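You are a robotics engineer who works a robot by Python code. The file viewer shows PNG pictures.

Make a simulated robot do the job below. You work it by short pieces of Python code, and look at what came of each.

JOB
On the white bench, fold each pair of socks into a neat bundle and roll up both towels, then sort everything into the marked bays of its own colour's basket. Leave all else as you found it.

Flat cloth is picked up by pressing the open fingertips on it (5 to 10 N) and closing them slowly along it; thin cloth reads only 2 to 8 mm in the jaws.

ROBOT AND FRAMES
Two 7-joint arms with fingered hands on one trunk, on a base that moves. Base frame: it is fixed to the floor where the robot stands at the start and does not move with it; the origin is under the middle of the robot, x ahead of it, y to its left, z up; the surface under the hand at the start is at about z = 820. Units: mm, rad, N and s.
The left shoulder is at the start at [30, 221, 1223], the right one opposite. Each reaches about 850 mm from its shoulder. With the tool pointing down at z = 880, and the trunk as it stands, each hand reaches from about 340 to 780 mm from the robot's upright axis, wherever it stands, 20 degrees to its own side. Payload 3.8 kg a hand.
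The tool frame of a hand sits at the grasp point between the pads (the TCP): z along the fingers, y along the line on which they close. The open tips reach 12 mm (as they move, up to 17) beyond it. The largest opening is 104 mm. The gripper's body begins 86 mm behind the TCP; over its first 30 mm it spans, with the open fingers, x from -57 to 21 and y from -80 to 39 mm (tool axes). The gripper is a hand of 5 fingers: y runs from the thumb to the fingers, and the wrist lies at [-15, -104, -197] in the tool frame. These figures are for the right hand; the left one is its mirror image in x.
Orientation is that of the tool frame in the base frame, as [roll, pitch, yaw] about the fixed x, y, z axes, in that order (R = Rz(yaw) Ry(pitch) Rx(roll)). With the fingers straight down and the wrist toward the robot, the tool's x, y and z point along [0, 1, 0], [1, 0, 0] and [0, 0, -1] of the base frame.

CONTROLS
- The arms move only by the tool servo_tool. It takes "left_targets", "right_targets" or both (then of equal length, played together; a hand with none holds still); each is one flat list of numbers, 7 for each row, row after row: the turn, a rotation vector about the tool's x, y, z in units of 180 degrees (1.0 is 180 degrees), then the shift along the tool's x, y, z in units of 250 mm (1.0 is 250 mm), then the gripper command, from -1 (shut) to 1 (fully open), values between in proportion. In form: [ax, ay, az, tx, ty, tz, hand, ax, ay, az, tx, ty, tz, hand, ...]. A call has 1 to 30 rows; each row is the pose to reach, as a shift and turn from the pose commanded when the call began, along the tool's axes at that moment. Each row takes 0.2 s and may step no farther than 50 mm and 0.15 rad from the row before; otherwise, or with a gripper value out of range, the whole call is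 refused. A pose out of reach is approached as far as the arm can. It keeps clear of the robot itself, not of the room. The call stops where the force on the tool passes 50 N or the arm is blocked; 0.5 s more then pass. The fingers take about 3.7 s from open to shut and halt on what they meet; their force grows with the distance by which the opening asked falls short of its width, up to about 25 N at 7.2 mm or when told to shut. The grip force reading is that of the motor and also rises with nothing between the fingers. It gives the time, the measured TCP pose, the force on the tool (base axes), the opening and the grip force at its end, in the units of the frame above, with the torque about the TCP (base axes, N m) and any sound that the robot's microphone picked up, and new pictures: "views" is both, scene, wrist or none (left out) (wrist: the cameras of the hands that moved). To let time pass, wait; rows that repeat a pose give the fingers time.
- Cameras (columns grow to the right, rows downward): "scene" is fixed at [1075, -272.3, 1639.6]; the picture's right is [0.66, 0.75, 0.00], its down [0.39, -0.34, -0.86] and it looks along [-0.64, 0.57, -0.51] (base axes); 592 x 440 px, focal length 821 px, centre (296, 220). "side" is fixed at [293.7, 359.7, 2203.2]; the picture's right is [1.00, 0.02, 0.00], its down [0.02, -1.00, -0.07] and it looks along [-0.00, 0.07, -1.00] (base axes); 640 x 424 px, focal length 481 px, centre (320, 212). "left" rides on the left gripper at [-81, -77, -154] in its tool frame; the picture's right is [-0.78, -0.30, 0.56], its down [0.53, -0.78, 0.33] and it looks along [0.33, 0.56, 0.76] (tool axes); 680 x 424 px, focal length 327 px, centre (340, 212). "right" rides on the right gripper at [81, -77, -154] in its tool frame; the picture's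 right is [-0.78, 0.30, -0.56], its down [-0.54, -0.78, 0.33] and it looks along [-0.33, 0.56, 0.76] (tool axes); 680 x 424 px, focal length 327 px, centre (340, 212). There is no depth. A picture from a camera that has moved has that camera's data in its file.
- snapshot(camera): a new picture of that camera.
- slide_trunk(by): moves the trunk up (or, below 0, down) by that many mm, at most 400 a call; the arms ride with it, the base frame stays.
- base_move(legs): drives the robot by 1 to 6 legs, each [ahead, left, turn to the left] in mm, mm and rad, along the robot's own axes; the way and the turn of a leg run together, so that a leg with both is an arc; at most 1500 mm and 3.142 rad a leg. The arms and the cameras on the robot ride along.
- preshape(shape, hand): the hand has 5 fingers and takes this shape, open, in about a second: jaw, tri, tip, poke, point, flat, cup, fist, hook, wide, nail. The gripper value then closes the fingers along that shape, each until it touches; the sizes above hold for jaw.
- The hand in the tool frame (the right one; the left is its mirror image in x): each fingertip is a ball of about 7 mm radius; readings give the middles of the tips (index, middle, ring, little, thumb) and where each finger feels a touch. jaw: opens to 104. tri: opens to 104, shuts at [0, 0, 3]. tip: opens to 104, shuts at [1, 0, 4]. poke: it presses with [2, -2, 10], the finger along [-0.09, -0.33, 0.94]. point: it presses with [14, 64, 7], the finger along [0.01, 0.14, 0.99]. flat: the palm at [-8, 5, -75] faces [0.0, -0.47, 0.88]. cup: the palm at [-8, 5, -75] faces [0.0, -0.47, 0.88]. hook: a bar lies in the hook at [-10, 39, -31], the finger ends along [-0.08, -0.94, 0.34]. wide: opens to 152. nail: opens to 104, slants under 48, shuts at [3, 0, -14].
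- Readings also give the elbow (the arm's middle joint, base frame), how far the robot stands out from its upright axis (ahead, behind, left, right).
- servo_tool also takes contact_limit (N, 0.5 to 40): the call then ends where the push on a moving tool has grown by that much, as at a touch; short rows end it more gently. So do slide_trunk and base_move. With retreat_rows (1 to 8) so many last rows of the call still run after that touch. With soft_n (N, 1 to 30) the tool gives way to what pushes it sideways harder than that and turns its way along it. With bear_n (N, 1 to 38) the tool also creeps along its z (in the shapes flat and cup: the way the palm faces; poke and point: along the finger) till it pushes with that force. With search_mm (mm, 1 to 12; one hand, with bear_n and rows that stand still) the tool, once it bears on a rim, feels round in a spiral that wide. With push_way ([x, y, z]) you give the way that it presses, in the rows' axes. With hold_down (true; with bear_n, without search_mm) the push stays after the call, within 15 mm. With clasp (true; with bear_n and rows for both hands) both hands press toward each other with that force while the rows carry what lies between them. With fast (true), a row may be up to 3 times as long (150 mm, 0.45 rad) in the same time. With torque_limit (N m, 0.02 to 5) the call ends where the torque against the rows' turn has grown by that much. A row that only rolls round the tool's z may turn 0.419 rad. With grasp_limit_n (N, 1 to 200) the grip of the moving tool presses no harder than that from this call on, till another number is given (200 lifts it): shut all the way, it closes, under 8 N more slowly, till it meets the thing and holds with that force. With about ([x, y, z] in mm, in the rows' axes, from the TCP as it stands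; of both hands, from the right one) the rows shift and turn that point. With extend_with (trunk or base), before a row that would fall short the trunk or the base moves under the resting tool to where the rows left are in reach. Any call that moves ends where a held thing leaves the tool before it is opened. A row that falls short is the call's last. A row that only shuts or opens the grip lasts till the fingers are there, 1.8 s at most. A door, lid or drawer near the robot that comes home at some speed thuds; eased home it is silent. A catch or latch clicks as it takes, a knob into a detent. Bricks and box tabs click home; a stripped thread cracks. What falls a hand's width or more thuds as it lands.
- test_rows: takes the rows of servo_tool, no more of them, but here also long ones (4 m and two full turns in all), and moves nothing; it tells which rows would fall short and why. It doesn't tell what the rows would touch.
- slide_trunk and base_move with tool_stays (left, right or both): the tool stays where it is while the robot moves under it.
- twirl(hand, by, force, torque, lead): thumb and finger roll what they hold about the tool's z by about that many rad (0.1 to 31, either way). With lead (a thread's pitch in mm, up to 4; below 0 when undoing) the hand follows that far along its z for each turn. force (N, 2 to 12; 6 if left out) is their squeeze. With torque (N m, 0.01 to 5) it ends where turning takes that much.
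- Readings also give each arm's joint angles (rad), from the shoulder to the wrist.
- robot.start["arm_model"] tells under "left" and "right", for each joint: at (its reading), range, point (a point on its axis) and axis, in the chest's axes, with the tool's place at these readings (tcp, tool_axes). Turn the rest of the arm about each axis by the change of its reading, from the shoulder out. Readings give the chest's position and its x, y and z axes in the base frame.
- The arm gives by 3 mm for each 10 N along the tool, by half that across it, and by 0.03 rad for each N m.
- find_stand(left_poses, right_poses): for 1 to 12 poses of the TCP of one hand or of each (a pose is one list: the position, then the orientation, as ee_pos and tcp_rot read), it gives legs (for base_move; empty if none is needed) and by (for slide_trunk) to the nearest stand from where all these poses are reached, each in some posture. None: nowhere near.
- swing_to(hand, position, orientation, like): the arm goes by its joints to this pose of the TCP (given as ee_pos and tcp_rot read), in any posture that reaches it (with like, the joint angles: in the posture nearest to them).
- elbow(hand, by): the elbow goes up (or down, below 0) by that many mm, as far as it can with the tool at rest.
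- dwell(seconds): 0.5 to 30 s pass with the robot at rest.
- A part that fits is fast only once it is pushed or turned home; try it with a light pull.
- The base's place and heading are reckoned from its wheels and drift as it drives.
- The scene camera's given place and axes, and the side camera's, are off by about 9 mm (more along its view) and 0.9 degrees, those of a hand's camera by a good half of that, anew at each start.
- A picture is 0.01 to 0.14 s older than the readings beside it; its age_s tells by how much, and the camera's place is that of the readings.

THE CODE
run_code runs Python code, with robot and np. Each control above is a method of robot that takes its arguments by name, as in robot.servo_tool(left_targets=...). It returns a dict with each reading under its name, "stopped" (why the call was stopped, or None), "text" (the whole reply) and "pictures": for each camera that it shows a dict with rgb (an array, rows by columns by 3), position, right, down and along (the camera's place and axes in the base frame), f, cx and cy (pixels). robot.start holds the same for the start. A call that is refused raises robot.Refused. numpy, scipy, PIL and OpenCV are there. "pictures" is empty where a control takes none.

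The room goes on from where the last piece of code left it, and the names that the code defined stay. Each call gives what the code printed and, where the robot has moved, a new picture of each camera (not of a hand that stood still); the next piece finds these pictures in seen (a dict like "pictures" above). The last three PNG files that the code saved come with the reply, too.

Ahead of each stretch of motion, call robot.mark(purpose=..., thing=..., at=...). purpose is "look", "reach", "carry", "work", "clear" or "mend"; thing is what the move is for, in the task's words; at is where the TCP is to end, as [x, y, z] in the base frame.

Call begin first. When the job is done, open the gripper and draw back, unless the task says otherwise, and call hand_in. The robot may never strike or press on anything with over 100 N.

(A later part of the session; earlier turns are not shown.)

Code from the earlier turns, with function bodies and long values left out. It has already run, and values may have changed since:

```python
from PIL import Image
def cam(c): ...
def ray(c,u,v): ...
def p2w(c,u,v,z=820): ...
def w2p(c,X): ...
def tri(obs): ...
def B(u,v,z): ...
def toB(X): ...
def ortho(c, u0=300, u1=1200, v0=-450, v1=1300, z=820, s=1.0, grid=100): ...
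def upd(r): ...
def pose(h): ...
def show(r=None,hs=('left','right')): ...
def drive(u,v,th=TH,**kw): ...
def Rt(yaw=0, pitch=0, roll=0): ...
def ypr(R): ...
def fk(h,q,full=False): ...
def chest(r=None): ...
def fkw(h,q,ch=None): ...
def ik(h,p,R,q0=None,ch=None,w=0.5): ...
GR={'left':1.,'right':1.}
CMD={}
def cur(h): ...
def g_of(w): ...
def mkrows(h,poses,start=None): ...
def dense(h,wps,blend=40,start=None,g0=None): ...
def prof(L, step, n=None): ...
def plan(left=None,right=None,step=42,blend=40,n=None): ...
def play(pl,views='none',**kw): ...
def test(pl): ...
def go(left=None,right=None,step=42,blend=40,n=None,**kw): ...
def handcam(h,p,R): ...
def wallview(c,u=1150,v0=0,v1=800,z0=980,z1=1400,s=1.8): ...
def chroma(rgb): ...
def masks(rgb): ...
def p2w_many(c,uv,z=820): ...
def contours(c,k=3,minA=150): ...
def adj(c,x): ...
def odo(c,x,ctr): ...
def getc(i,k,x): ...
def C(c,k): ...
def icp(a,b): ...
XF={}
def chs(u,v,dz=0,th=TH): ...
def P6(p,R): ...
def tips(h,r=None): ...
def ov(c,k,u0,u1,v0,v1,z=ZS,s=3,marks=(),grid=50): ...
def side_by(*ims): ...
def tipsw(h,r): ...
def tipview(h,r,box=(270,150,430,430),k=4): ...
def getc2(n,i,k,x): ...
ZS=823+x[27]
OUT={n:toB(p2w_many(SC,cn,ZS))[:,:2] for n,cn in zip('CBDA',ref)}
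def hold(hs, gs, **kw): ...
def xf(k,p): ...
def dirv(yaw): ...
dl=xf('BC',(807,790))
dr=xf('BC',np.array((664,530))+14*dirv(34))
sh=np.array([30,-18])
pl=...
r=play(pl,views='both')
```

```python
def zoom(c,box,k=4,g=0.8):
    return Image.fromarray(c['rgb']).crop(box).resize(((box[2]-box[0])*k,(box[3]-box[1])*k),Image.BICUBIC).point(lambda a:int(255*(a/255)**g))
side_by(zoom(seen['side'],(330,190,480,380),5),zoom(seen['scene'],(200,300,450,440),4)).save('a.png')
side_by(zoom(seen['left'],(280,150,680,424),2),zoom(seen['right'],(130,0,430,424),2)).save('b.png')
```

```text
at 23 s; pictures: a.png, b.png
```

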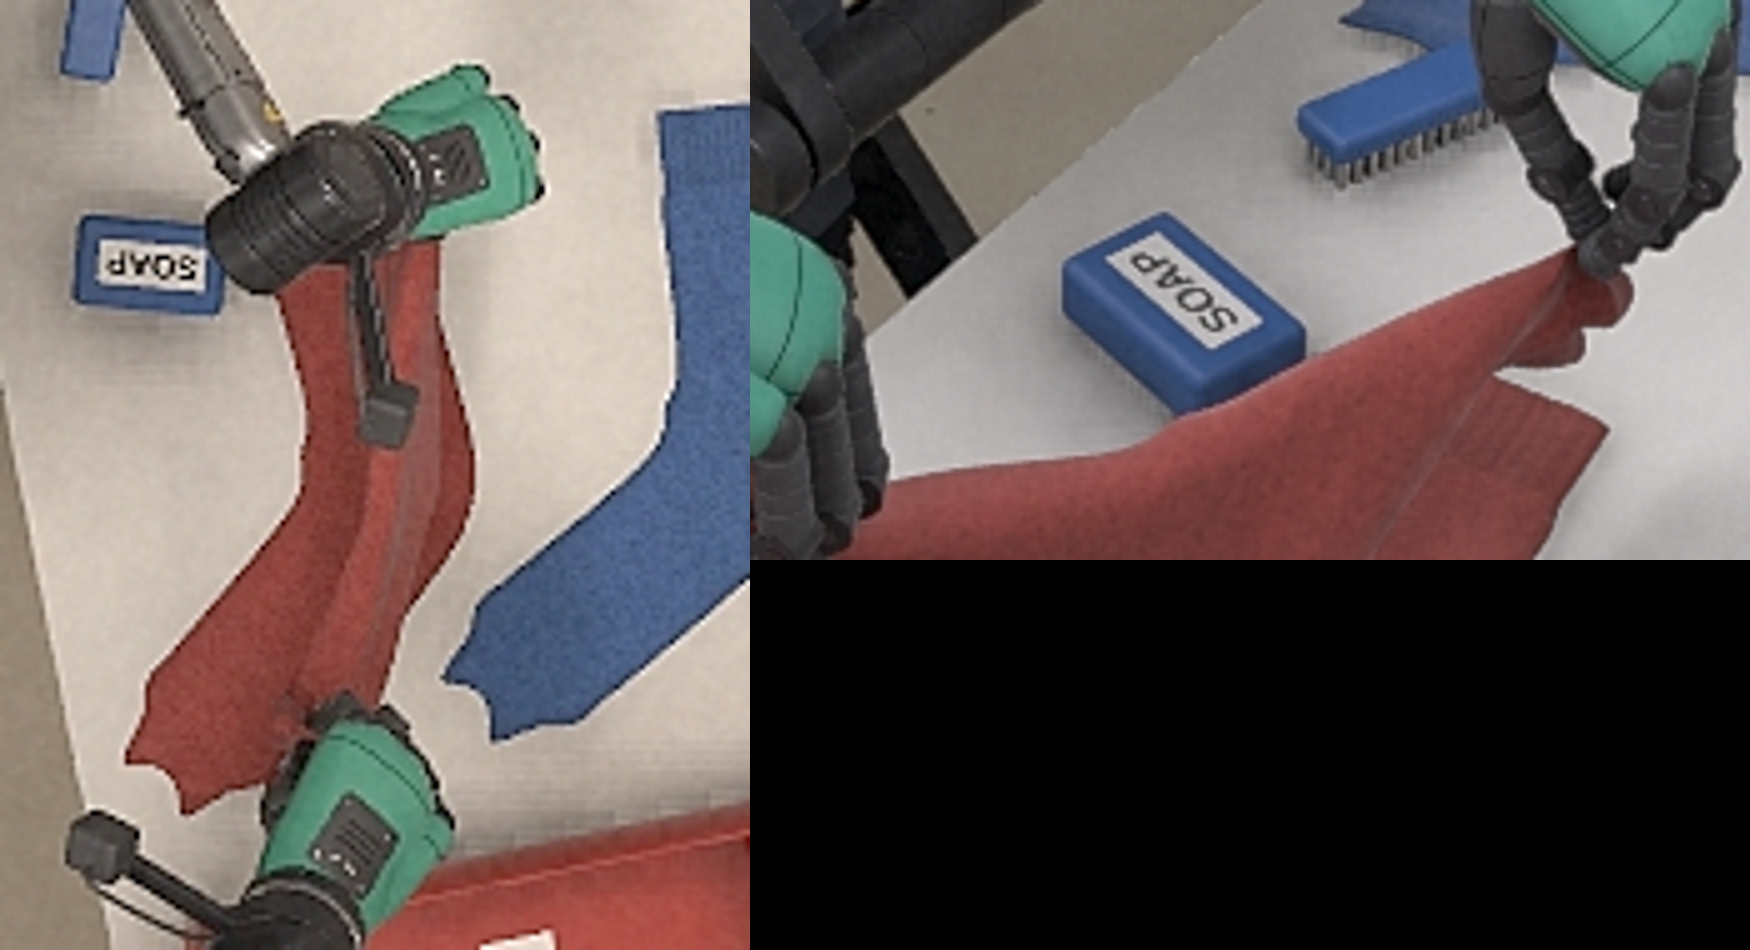

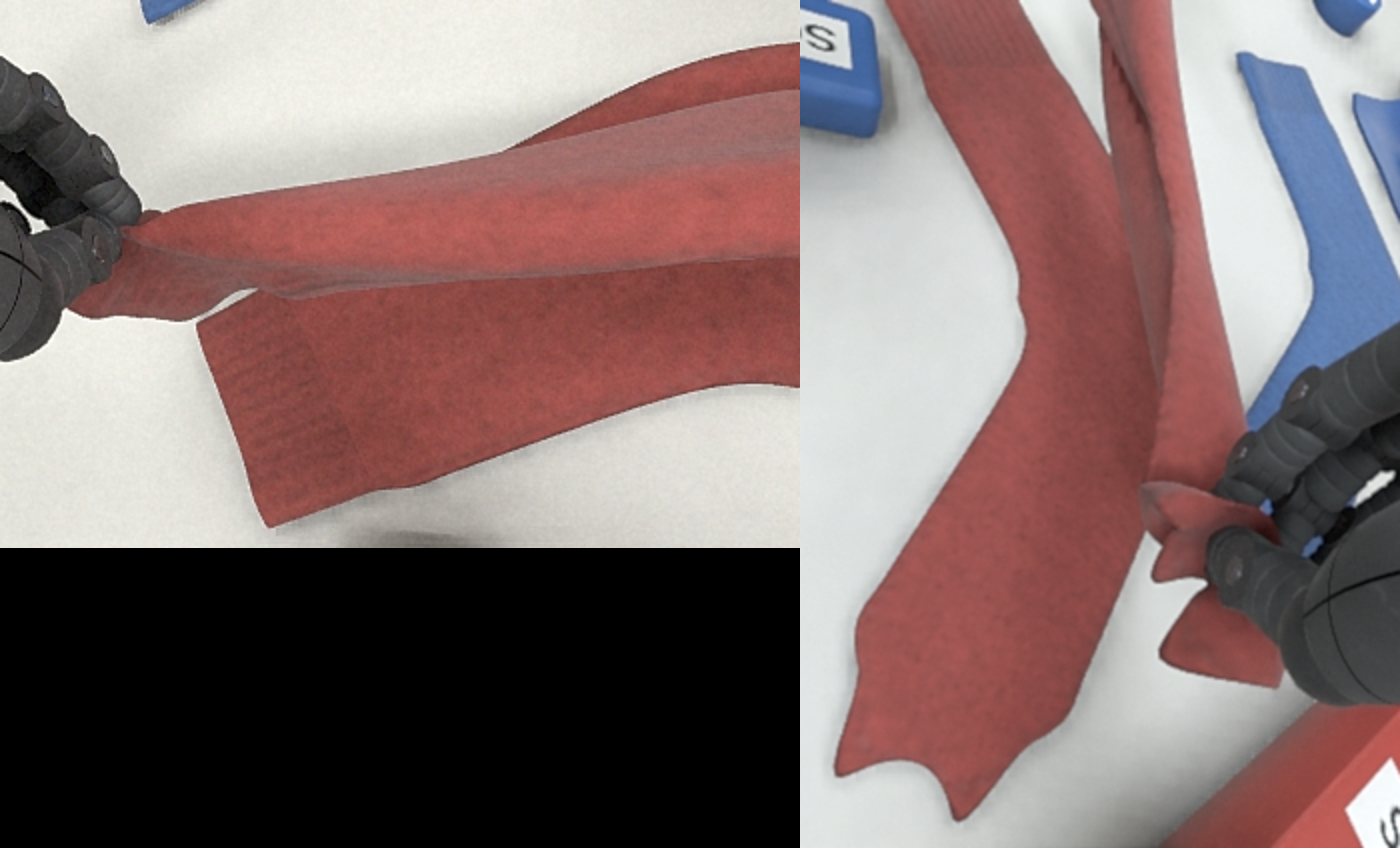

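```python
side_by(ov(seen['left'],'left',480,720,120,370,z=ZS,marks=list(OUT['C'][::15])),ov(seen['right'],'right',380,660,-80,200,z=ZS,marks=list(OUT['C'][::15]))).save('a.png')
```

```text
at 23 s; pictures: a.png
```

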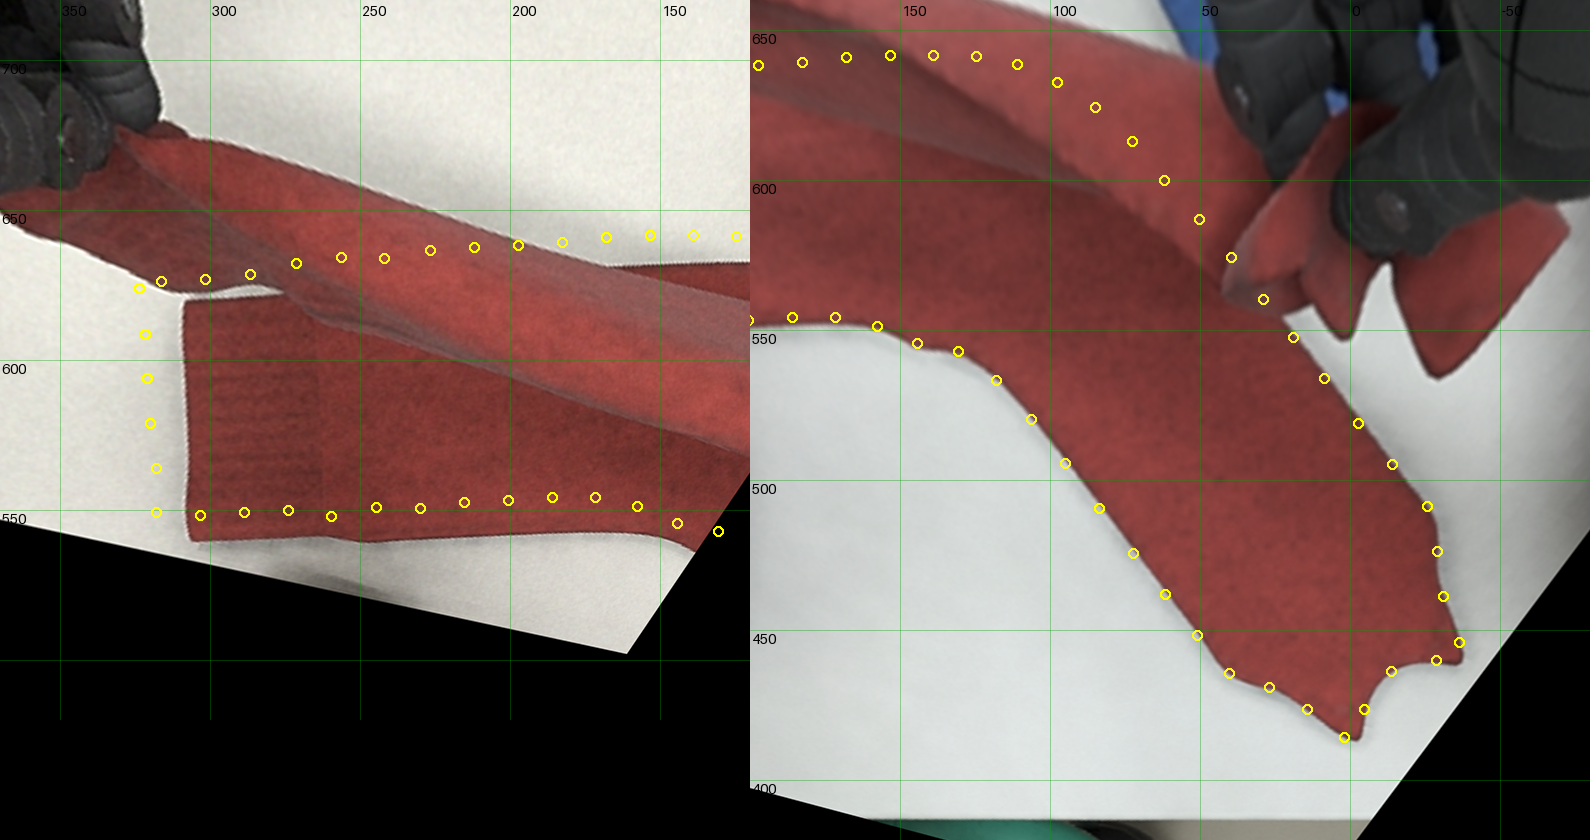

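```python
nn=np.array([.917,-.397]);dl2=np.array([582,276.]);dr2=dr+[1,2]
arc=[(82,938),(74,912),(48,885),(18,860),(0,843)]
pl=plan(left=[(B(*(dl2+o*nn),z),) for o,z in arc],right=[(B(*(dr2+o*nn),z-3),) for o,z in arc],step=20,blend=12)
r=play(pl,views='both');show()
side_by(zoom(r['pictures']['side'],(330,190,480,380),5),zoom(r['pictures']['scene'],(200,300,450,440),4)).save('a.png')
```

```text
TXT ["left joints allow a turn about the tool's z of: [2.618, -0.873]", "right joints allow a turn about the tool's z of: [2.967, -2.967]"]
t 25.6 stopped None | base [150. 411.] 0.208 chest [ 135.  409. 1226.]
  left uvz [581.8 276.4 839. ] rot [-3.135, -0.003, 1.848] F [0.4, -0.2, 1.9] w 2.3 g 25.3 q [ 1.08  0.02 -1.56  1.49  0.37 -1.52  1.58] elb [ 422.  607. 1068.]
  right uvz [475.2  29.8 840.6] rot [-3.129, 0.0, 2.445] F [0.4, 0.2, 0.5] w 6.0 g 25.0 q [-0.62  0.82  0.5   2.05  1.33 -1.06 -0.73] elb [  75.  -34. 1060.]
Traceback (most recent call last):
  File "code20", line 6, in <module>
    side_by(zoom(r['pictures']['side'],(330,190,480,380),5),zoom(r['pictures']['scene'],(200,300,450,440),4)).save('a.png')
                 ~~~~~~~~~~~~~^^^^^^^^
KeyError: 'side'
at 26 s; pictures: scene, right, left, side
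```

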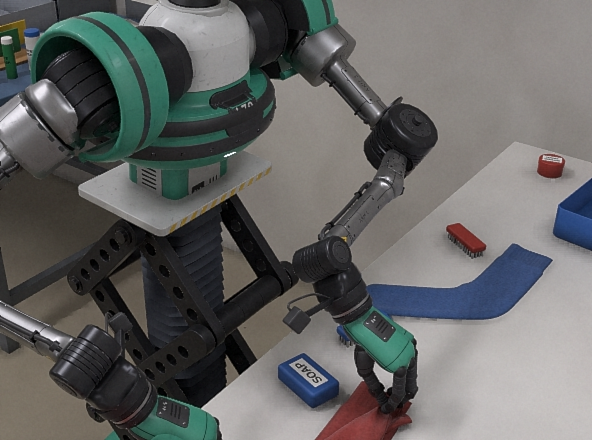

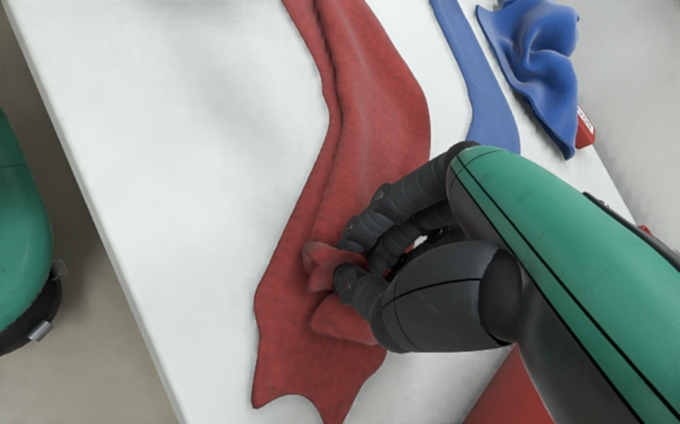

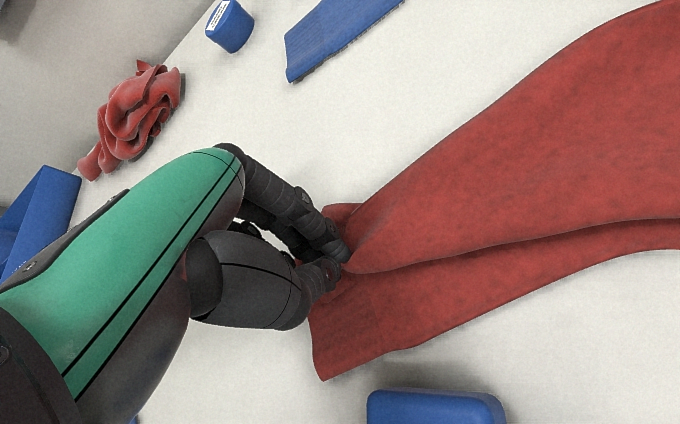

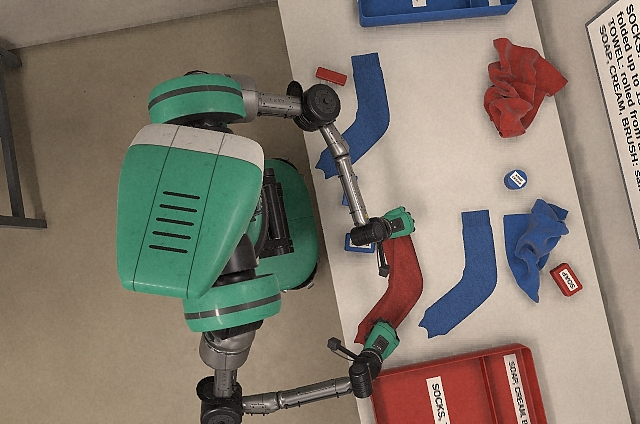

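```python
side_by(zoom(seen['side'],(330,190,480,380),5),zoom(seen['scene'],(290,340,450,440),6)).save('a.png')
side_by(ov(seen['left'],'left',480,700,100,370,z=ZS+3,marks=list(OUT['C'][::15]+[-7,-12])),ov(seen['right'],'right',380,680,-80,250,z=ZS+3,marks=list(OUT['C'][::15]))).save('b.png')
```

```text
at 26 s; pictures: a.png, b.png
```

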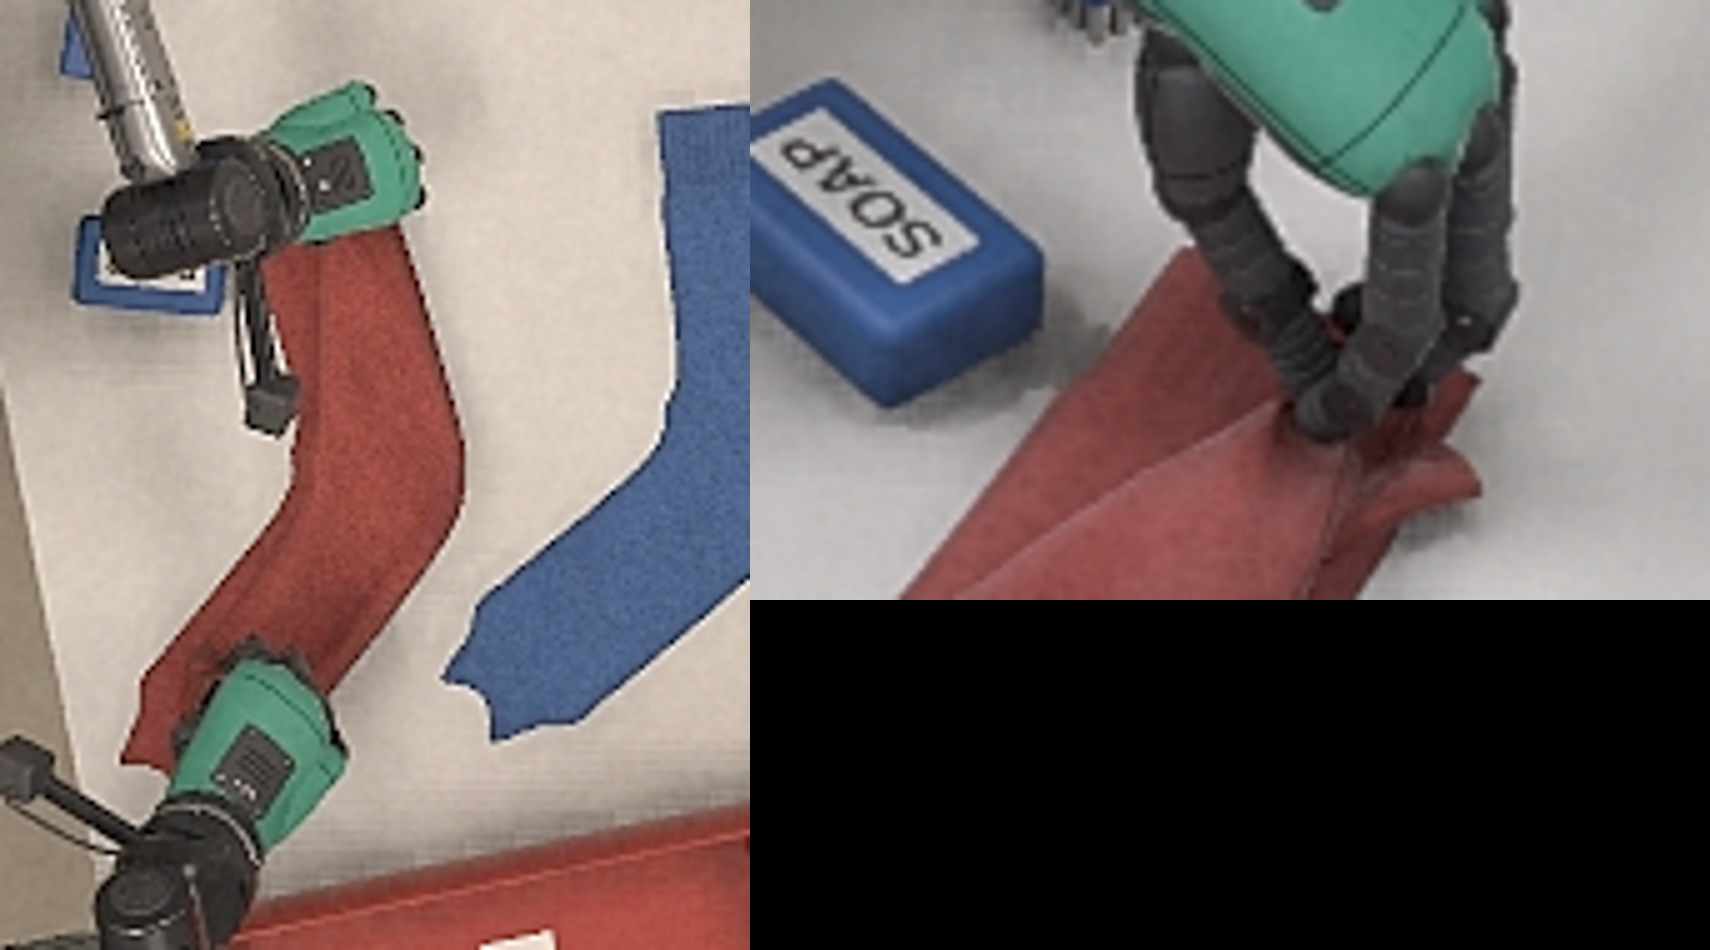

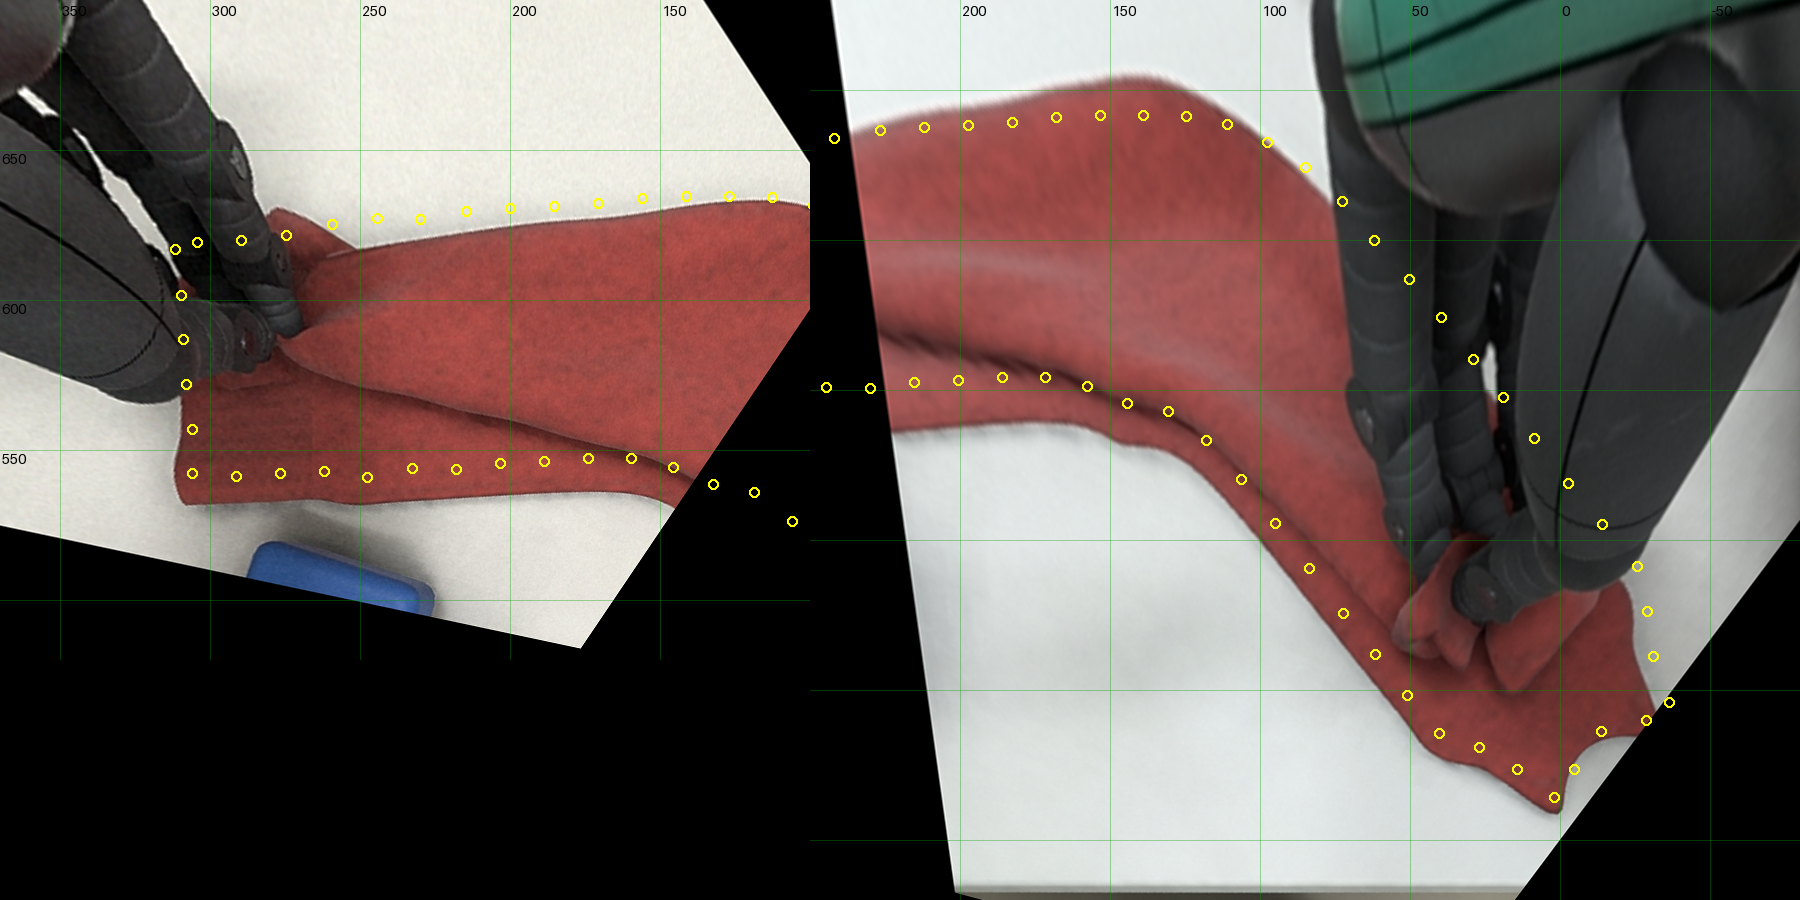

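```python
r=go(left=[(B(574,280,862),),(B(568,282,876),)],right=[(B(470,28,843),),(B(465,25,843),)],step=14,views='both');show()
side_by(zoom(r['pictures']['left'],(280,150,680,424),2),zoom(r['pictures']['scene'],(290,320,450,440),6)).save('a.png')
```

```text
TXT ["left joints allow a turn about the tool's z of: [2.793, -1.222]", "right joints allow a turn about the tool's z of: [2.967, -2.967]"]
t 27.1 stopped None | base [150. 411.] 0.208 chest [ 135.  409. 1226.]
  left uvz [567.7 281.9 871.5] rot [-3.135, -0.005, 1.847] F [0.2, -0.1, -0.2] w 2.3 g 25.4 q [ 1.1   0.05 -1.52  1.61  0.39 -1.62  1.57] elb [ 427.  616. 1074.]
  right uvz [463.9  24.9 844. ] rot [-3.129, 0.0, 2.445] F [0.0, 0.0, 0.3] w 6.0 g 25.1 q [-0.66  0.79  0.56  2.07  1.35 -1.08 -0.76] elb [  64.  -30. 1061.]
at 27 s; pictures: scene, right, left, side, a.png
```

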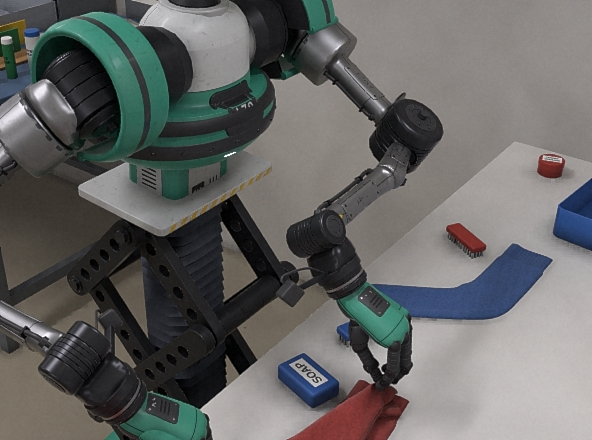

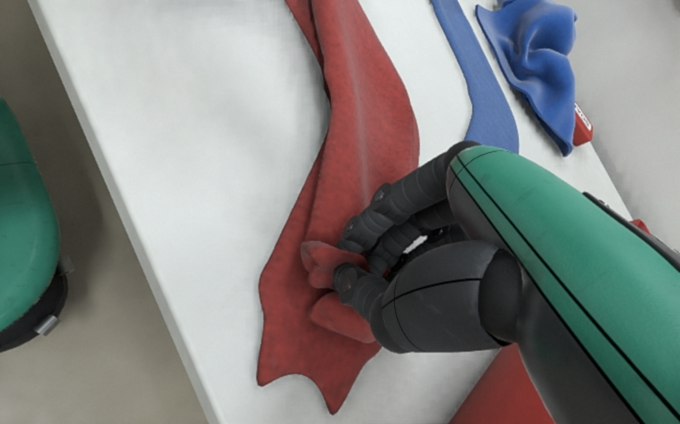

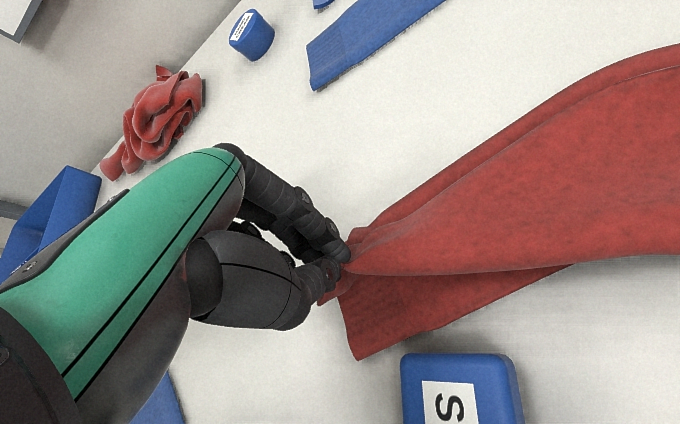

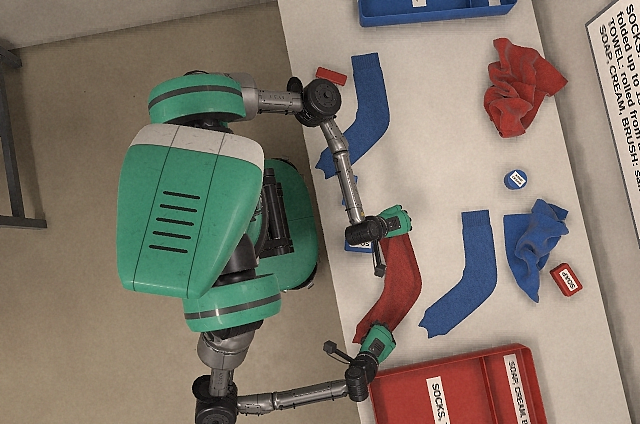

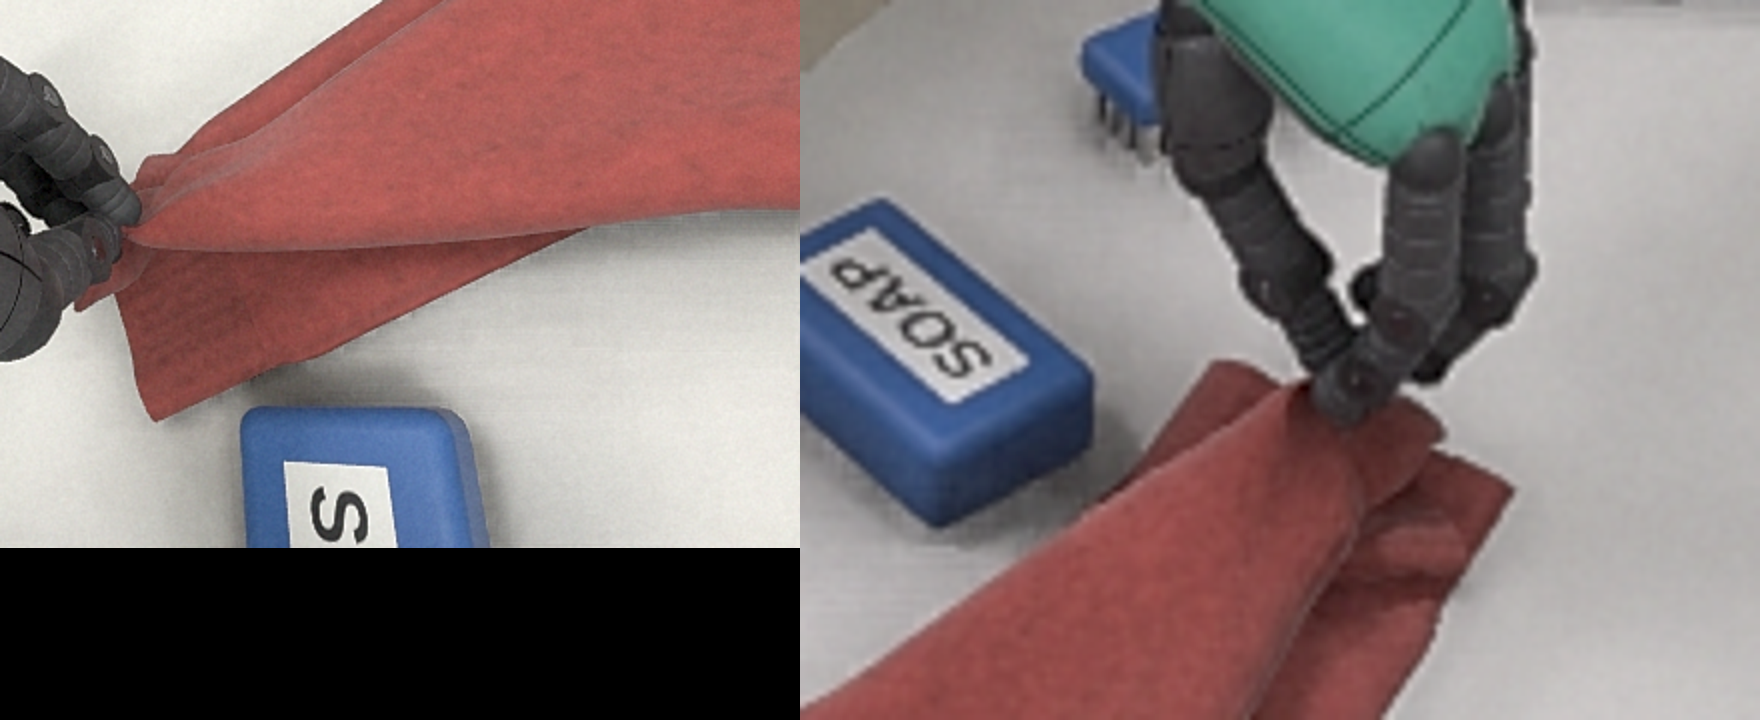

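```python
r=go(left=[(B(574,278,864),),(B(584,274,856),)],right=[(B(466,26,841),)],step=12)
robot.mark(purpose='clear',thing='red sock',at=B(590,330,960).tolist())
r=hold(('left','right'),[g_of(22),g_of(44)])
r=go(left=[(B(584,276,900),),(B(560,420,975),Rt(0),g_of(46))],right=[(B(466,26,890),),(B(450,-30,975),Rt(30),g_of(46))],views='both');show()
def snap(k): return robot.snapshot(camera=k)['pictures'][k]
ov(snap('side'),'side',380,700,-80,380,z=ZS,marks=list(OUT['C'][::25]),s=3).save('a.png')
```

```text
TXT ["left joints allow a turn about the tool's z of: [2.618, -0.873]", "right joints allow a turn about the tool's z of: [2.967, -2.967]"]
TXT ["left joints allow a turn about the tool's z of: [2.618, -0.873]", "right joints allow a turn about the tool's z of: [2.967, -2.967]"]
TXT ["left joints allow a turn about the tool's z of: [4.189, -1.571]", "right joints allow a turn about the tool's z of: [2.967, -2.967]"]
t 31.6 stopped None | base [150. 411.] 0.208 chest [ 135.  409. 1226.]
  left uvz [561.2 419.5 971.1] rot [-3.131, -0.005, 1.782] F [0.5, -0.3, -0.1] w 45.8 g 0.0 q [ 1.2   0.54 -1.34  2.14  0.61 -1.7   1.42] elb [ 416.  756. 1116.]
  right uvz [450.  -29.3 976.7] rot [-3.124, 0.002, 2.304] F [0.3, 0.3, 0.0] w 44.9 g 0.0 q [-0.69  0.8   1.    2.17  1.5  -1.39 -0.58] elb [  60.  -38. 1077.]
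at 32 s; pictures: scene, right, left, side, a.png
```

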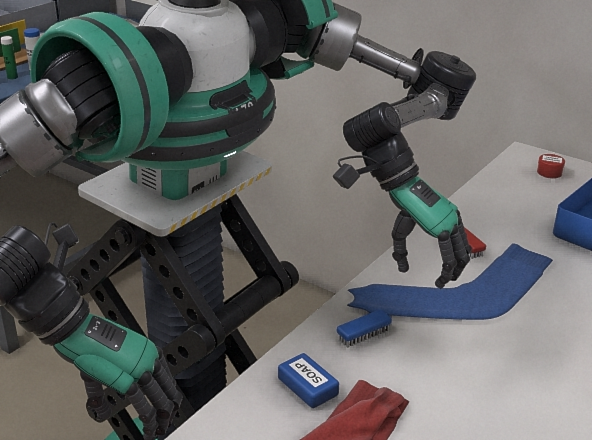

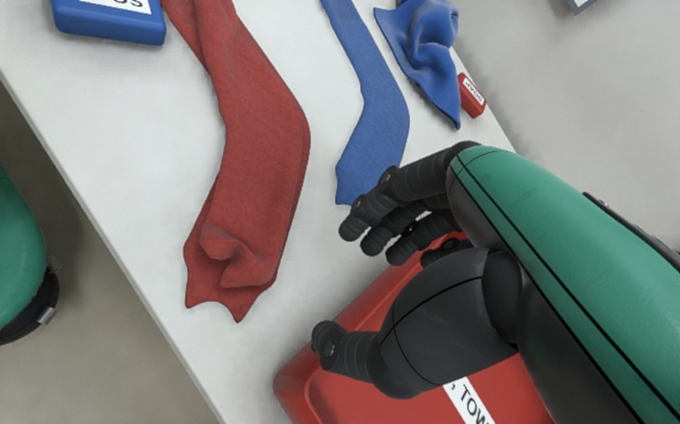

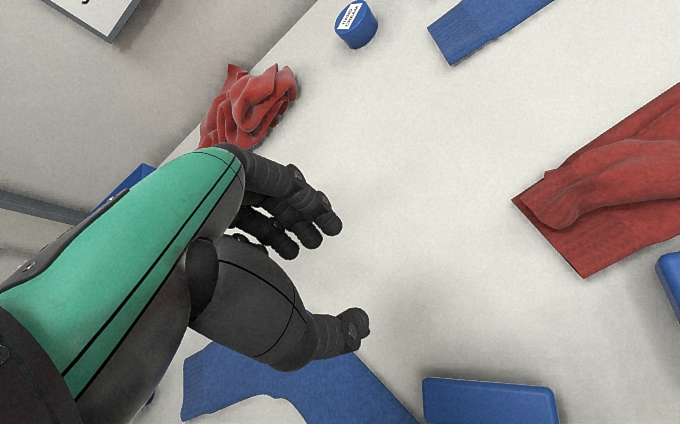

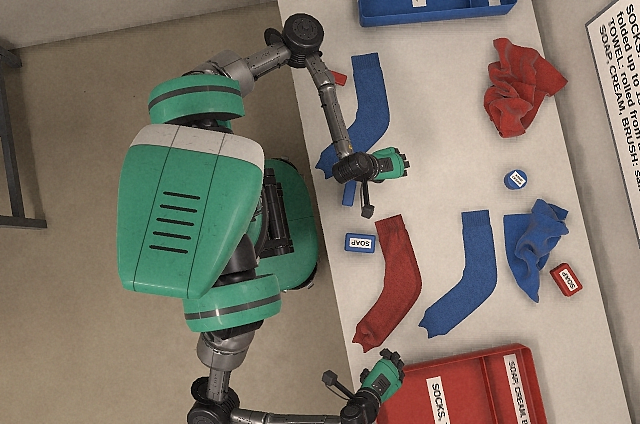

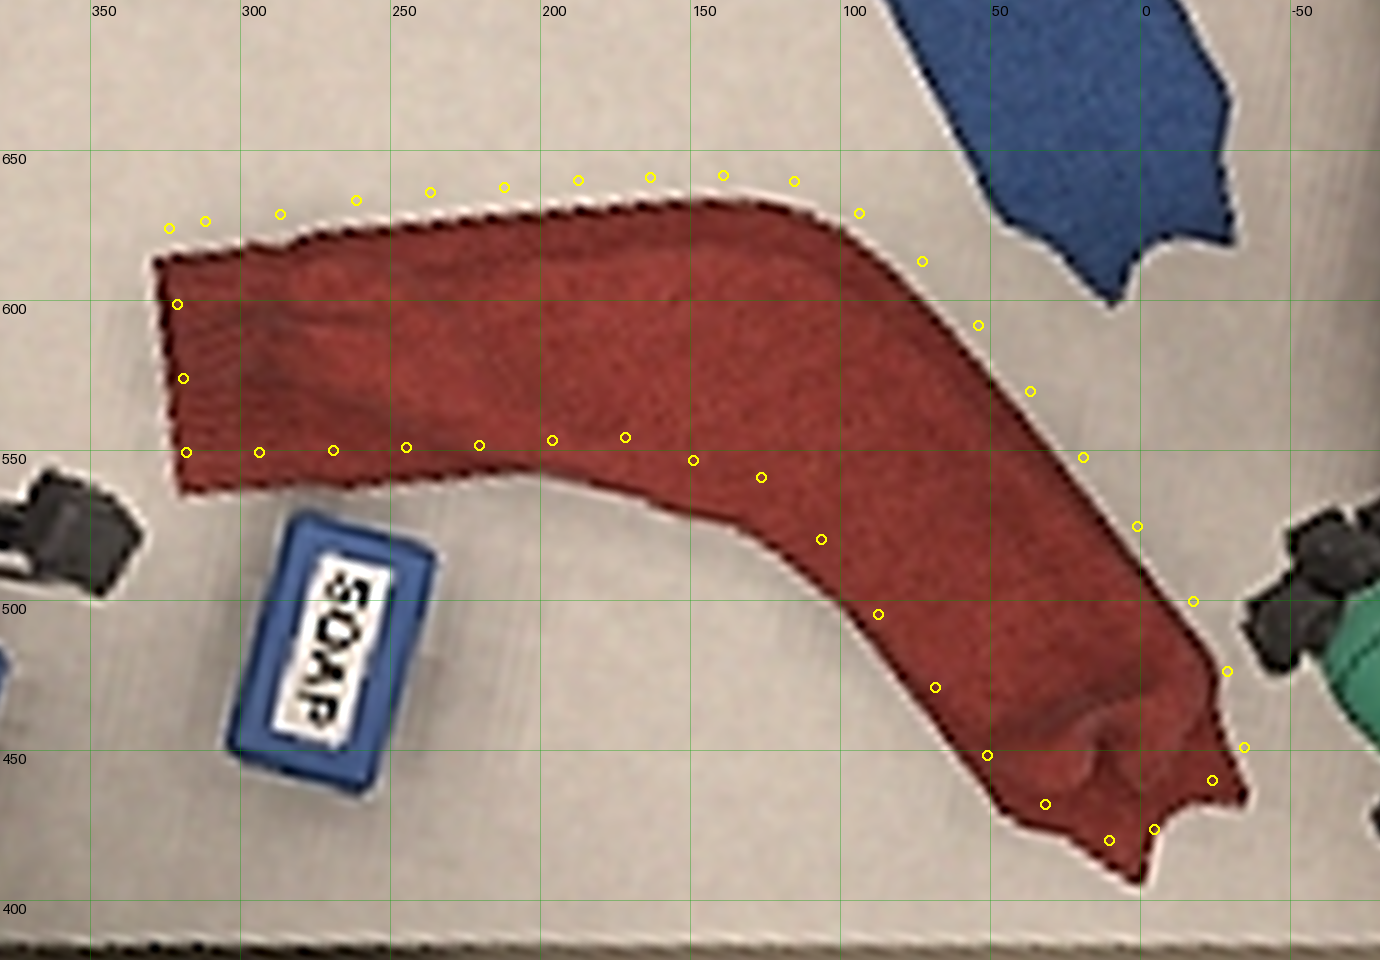

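```python
side_by(zoom(seen['left'],(490,70,680,300),4),zoom(seen['right'],(160,180,310,340),5)).save('a.png')
zoom(seen['scene'],(270,350,430,440),8).save('b.png')
```

```text
at 32 s; pictures: a.png, b.png
```

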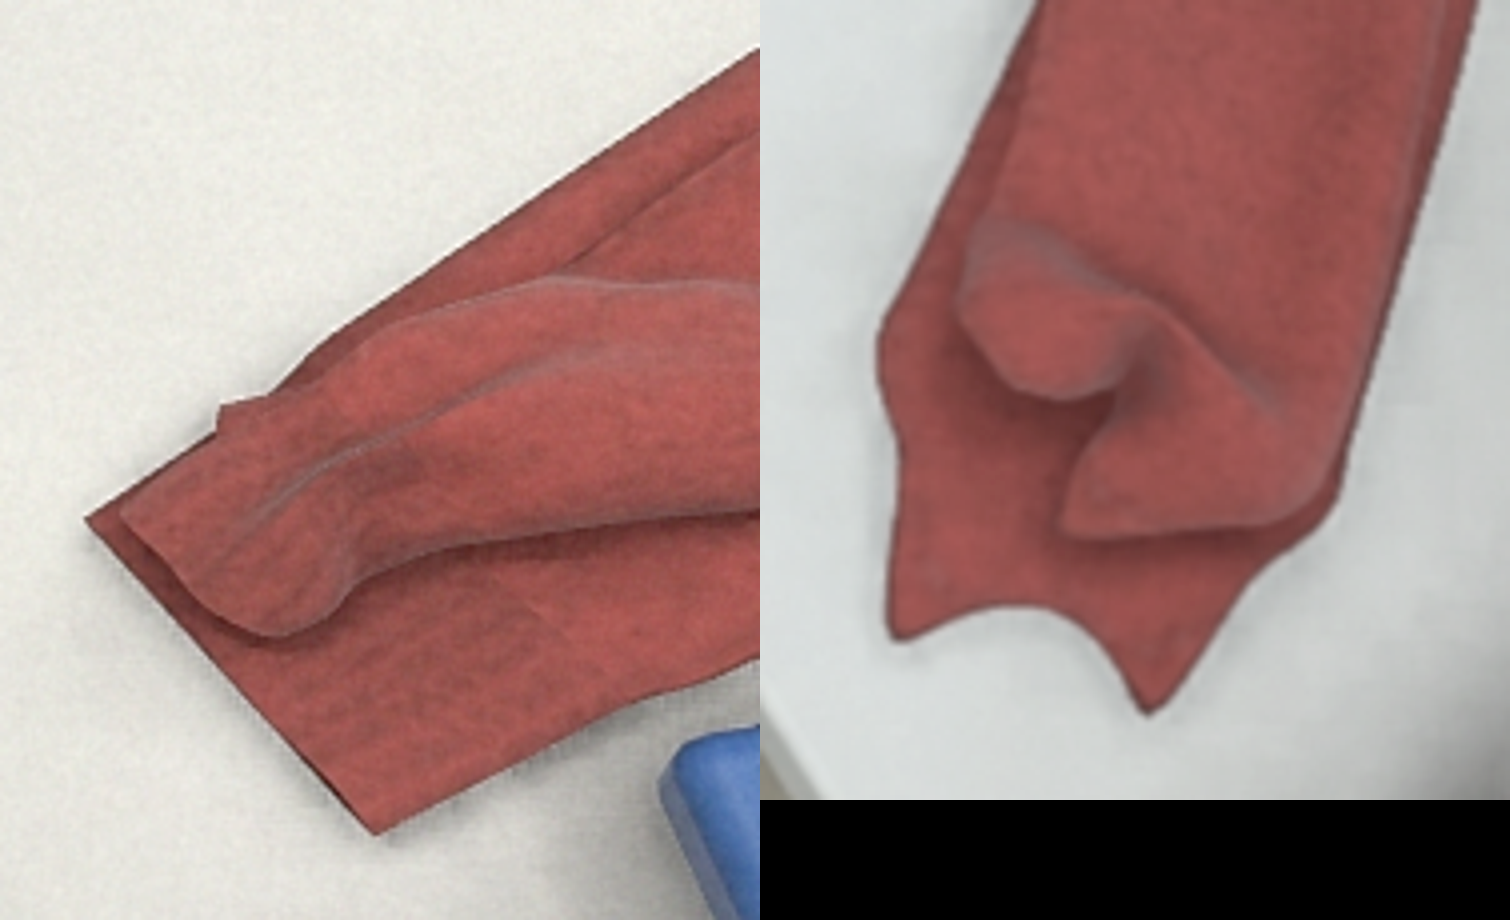

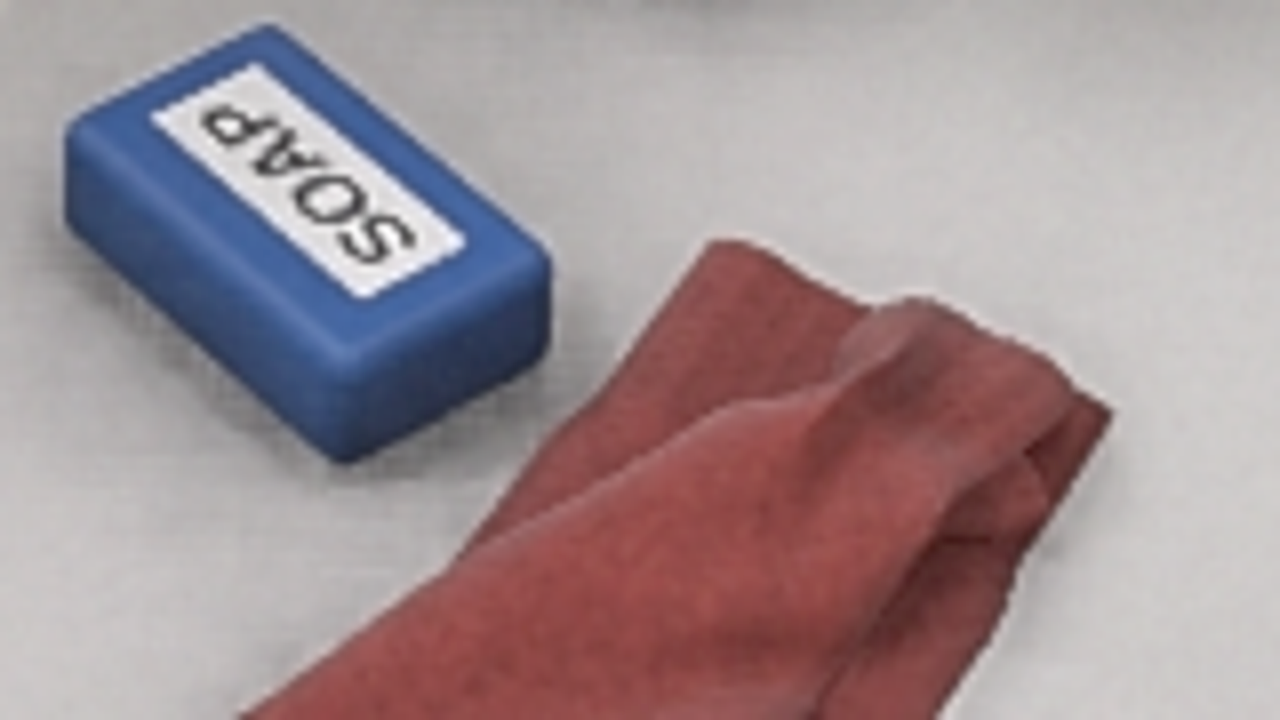

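```python
_play=play
def play(pl,views='none',**kw):
    n=len(next(iter(pl.values())));i=0
    while i<n:
        args={h+'_targets':mkrows(h,ps[i:i+30]) for h,ps in pl.items()}
        r=upd(robot.servo_tool(views=views,**args,**kw))
        for h,ps in pl.items():
            e=ps[min(i+30,n)-1];GR[h]=e[2]
            if r['stopped'] or np.linalg.norm(e[0]-pose(h)[0])>9: CMD.pop(h,None)
            elif any(k in kw for k in('bear_n','soft_n')): CMD[h]=(pose(h)[0],e[1])
            else: CMD[h]=(e[0],e[1])
        if r['stopped']: print('STOP',r['stopped']);break
        i+=30
    extra=[l for l in r['text'].split('\n') if not any(l.startswith(k) for k in('clock','left_','right_','trunk travel','robot x','stands out','chest ','at ','left joints allow','right joints allow'))]
    if extra: print('TXT',extra)
    return r
def wid(h): return (GR[h]+1)*52
def press(hs,f=7,rows=5):
    for _ in range(3):
        r=hold(hs,{h:[GR[h]]*rows for h in hs},bear_n=f)
        if all(abs(np.array(r[h+'_force'])@pose(h)[1][:,2])>0.65*f for h in hs): break
        rows=3
    return r
def shut(hs,k=0.,f=7,wend=0,dw=5.5,**kw):
    # k=+1: fingers stay, thumb sweeps; k=-1: thumb stays
    n=int(np.ceil(max(wid(h)-wend for h in hs)/dw));pl={}
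    for h in hs:
        p,R=cur(h);w0=wid(h);y=R[:,1]*[1,1,0];y/=np.linalg.norm(y);kk=k[h] if isinstance(k,dict) else k
        ws=[w0+(wend-w0)*(i+1)/n for i in range(n)]+[wend]
        pl[h]=[(p+y*kk*(w0-max(w,8))/2,R,g_of(w)) for w in ws]
    return play(pl,bear_n=f,**kw)
notch=np.array([431,-12.]);g1=notch+37*dirv(41)+4*dirv(131)
robot.mark(purpose='reach',thing='red socks, toes',at=B(*g1,832).tolist())
r=go(right=[(B(*g1,885),Rt(41),g_of(52)),(B(*g1,846),)],step=30,views='wrist');show(hs=['right'])
ov(r['pictures']['right'],'right',380,560,-80,120,z=ZS+2,marks=tips('right'),s=4).save('a.png')
test(plan(right=[(B(500,60,930),Rt(50)),(B(560,180,930),Rt(75)),(B(578,255,850),Rt(90))]))
```

```text
t 33.4 stopped None | base [150. 411.] 0.208 chest [ 135.  409. 1225.]
  right uvz [454.5  15.6 847. ] rot [-3.124, -0.005, 2.494] F [0.1, 0.2, 0.3] w 50.8 g 0.0 q [-0.67  0.78  0.6   2.05  1.4  -1.13 -0.84] elb [  61.  -29. 1061.]
TEST 10 rows: every row is in reach
right fingertips at the last pose, as now bent (base frame): [[499.0, 401.0, 844.0], [516.0, 405.0, 844.0], [531.0, 408.0, 848.0], [546.0, 413.0, 860.0], [519.0, 337.0, 846.0]]
at 33 s; pictures: scene, right, side, a.png
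```

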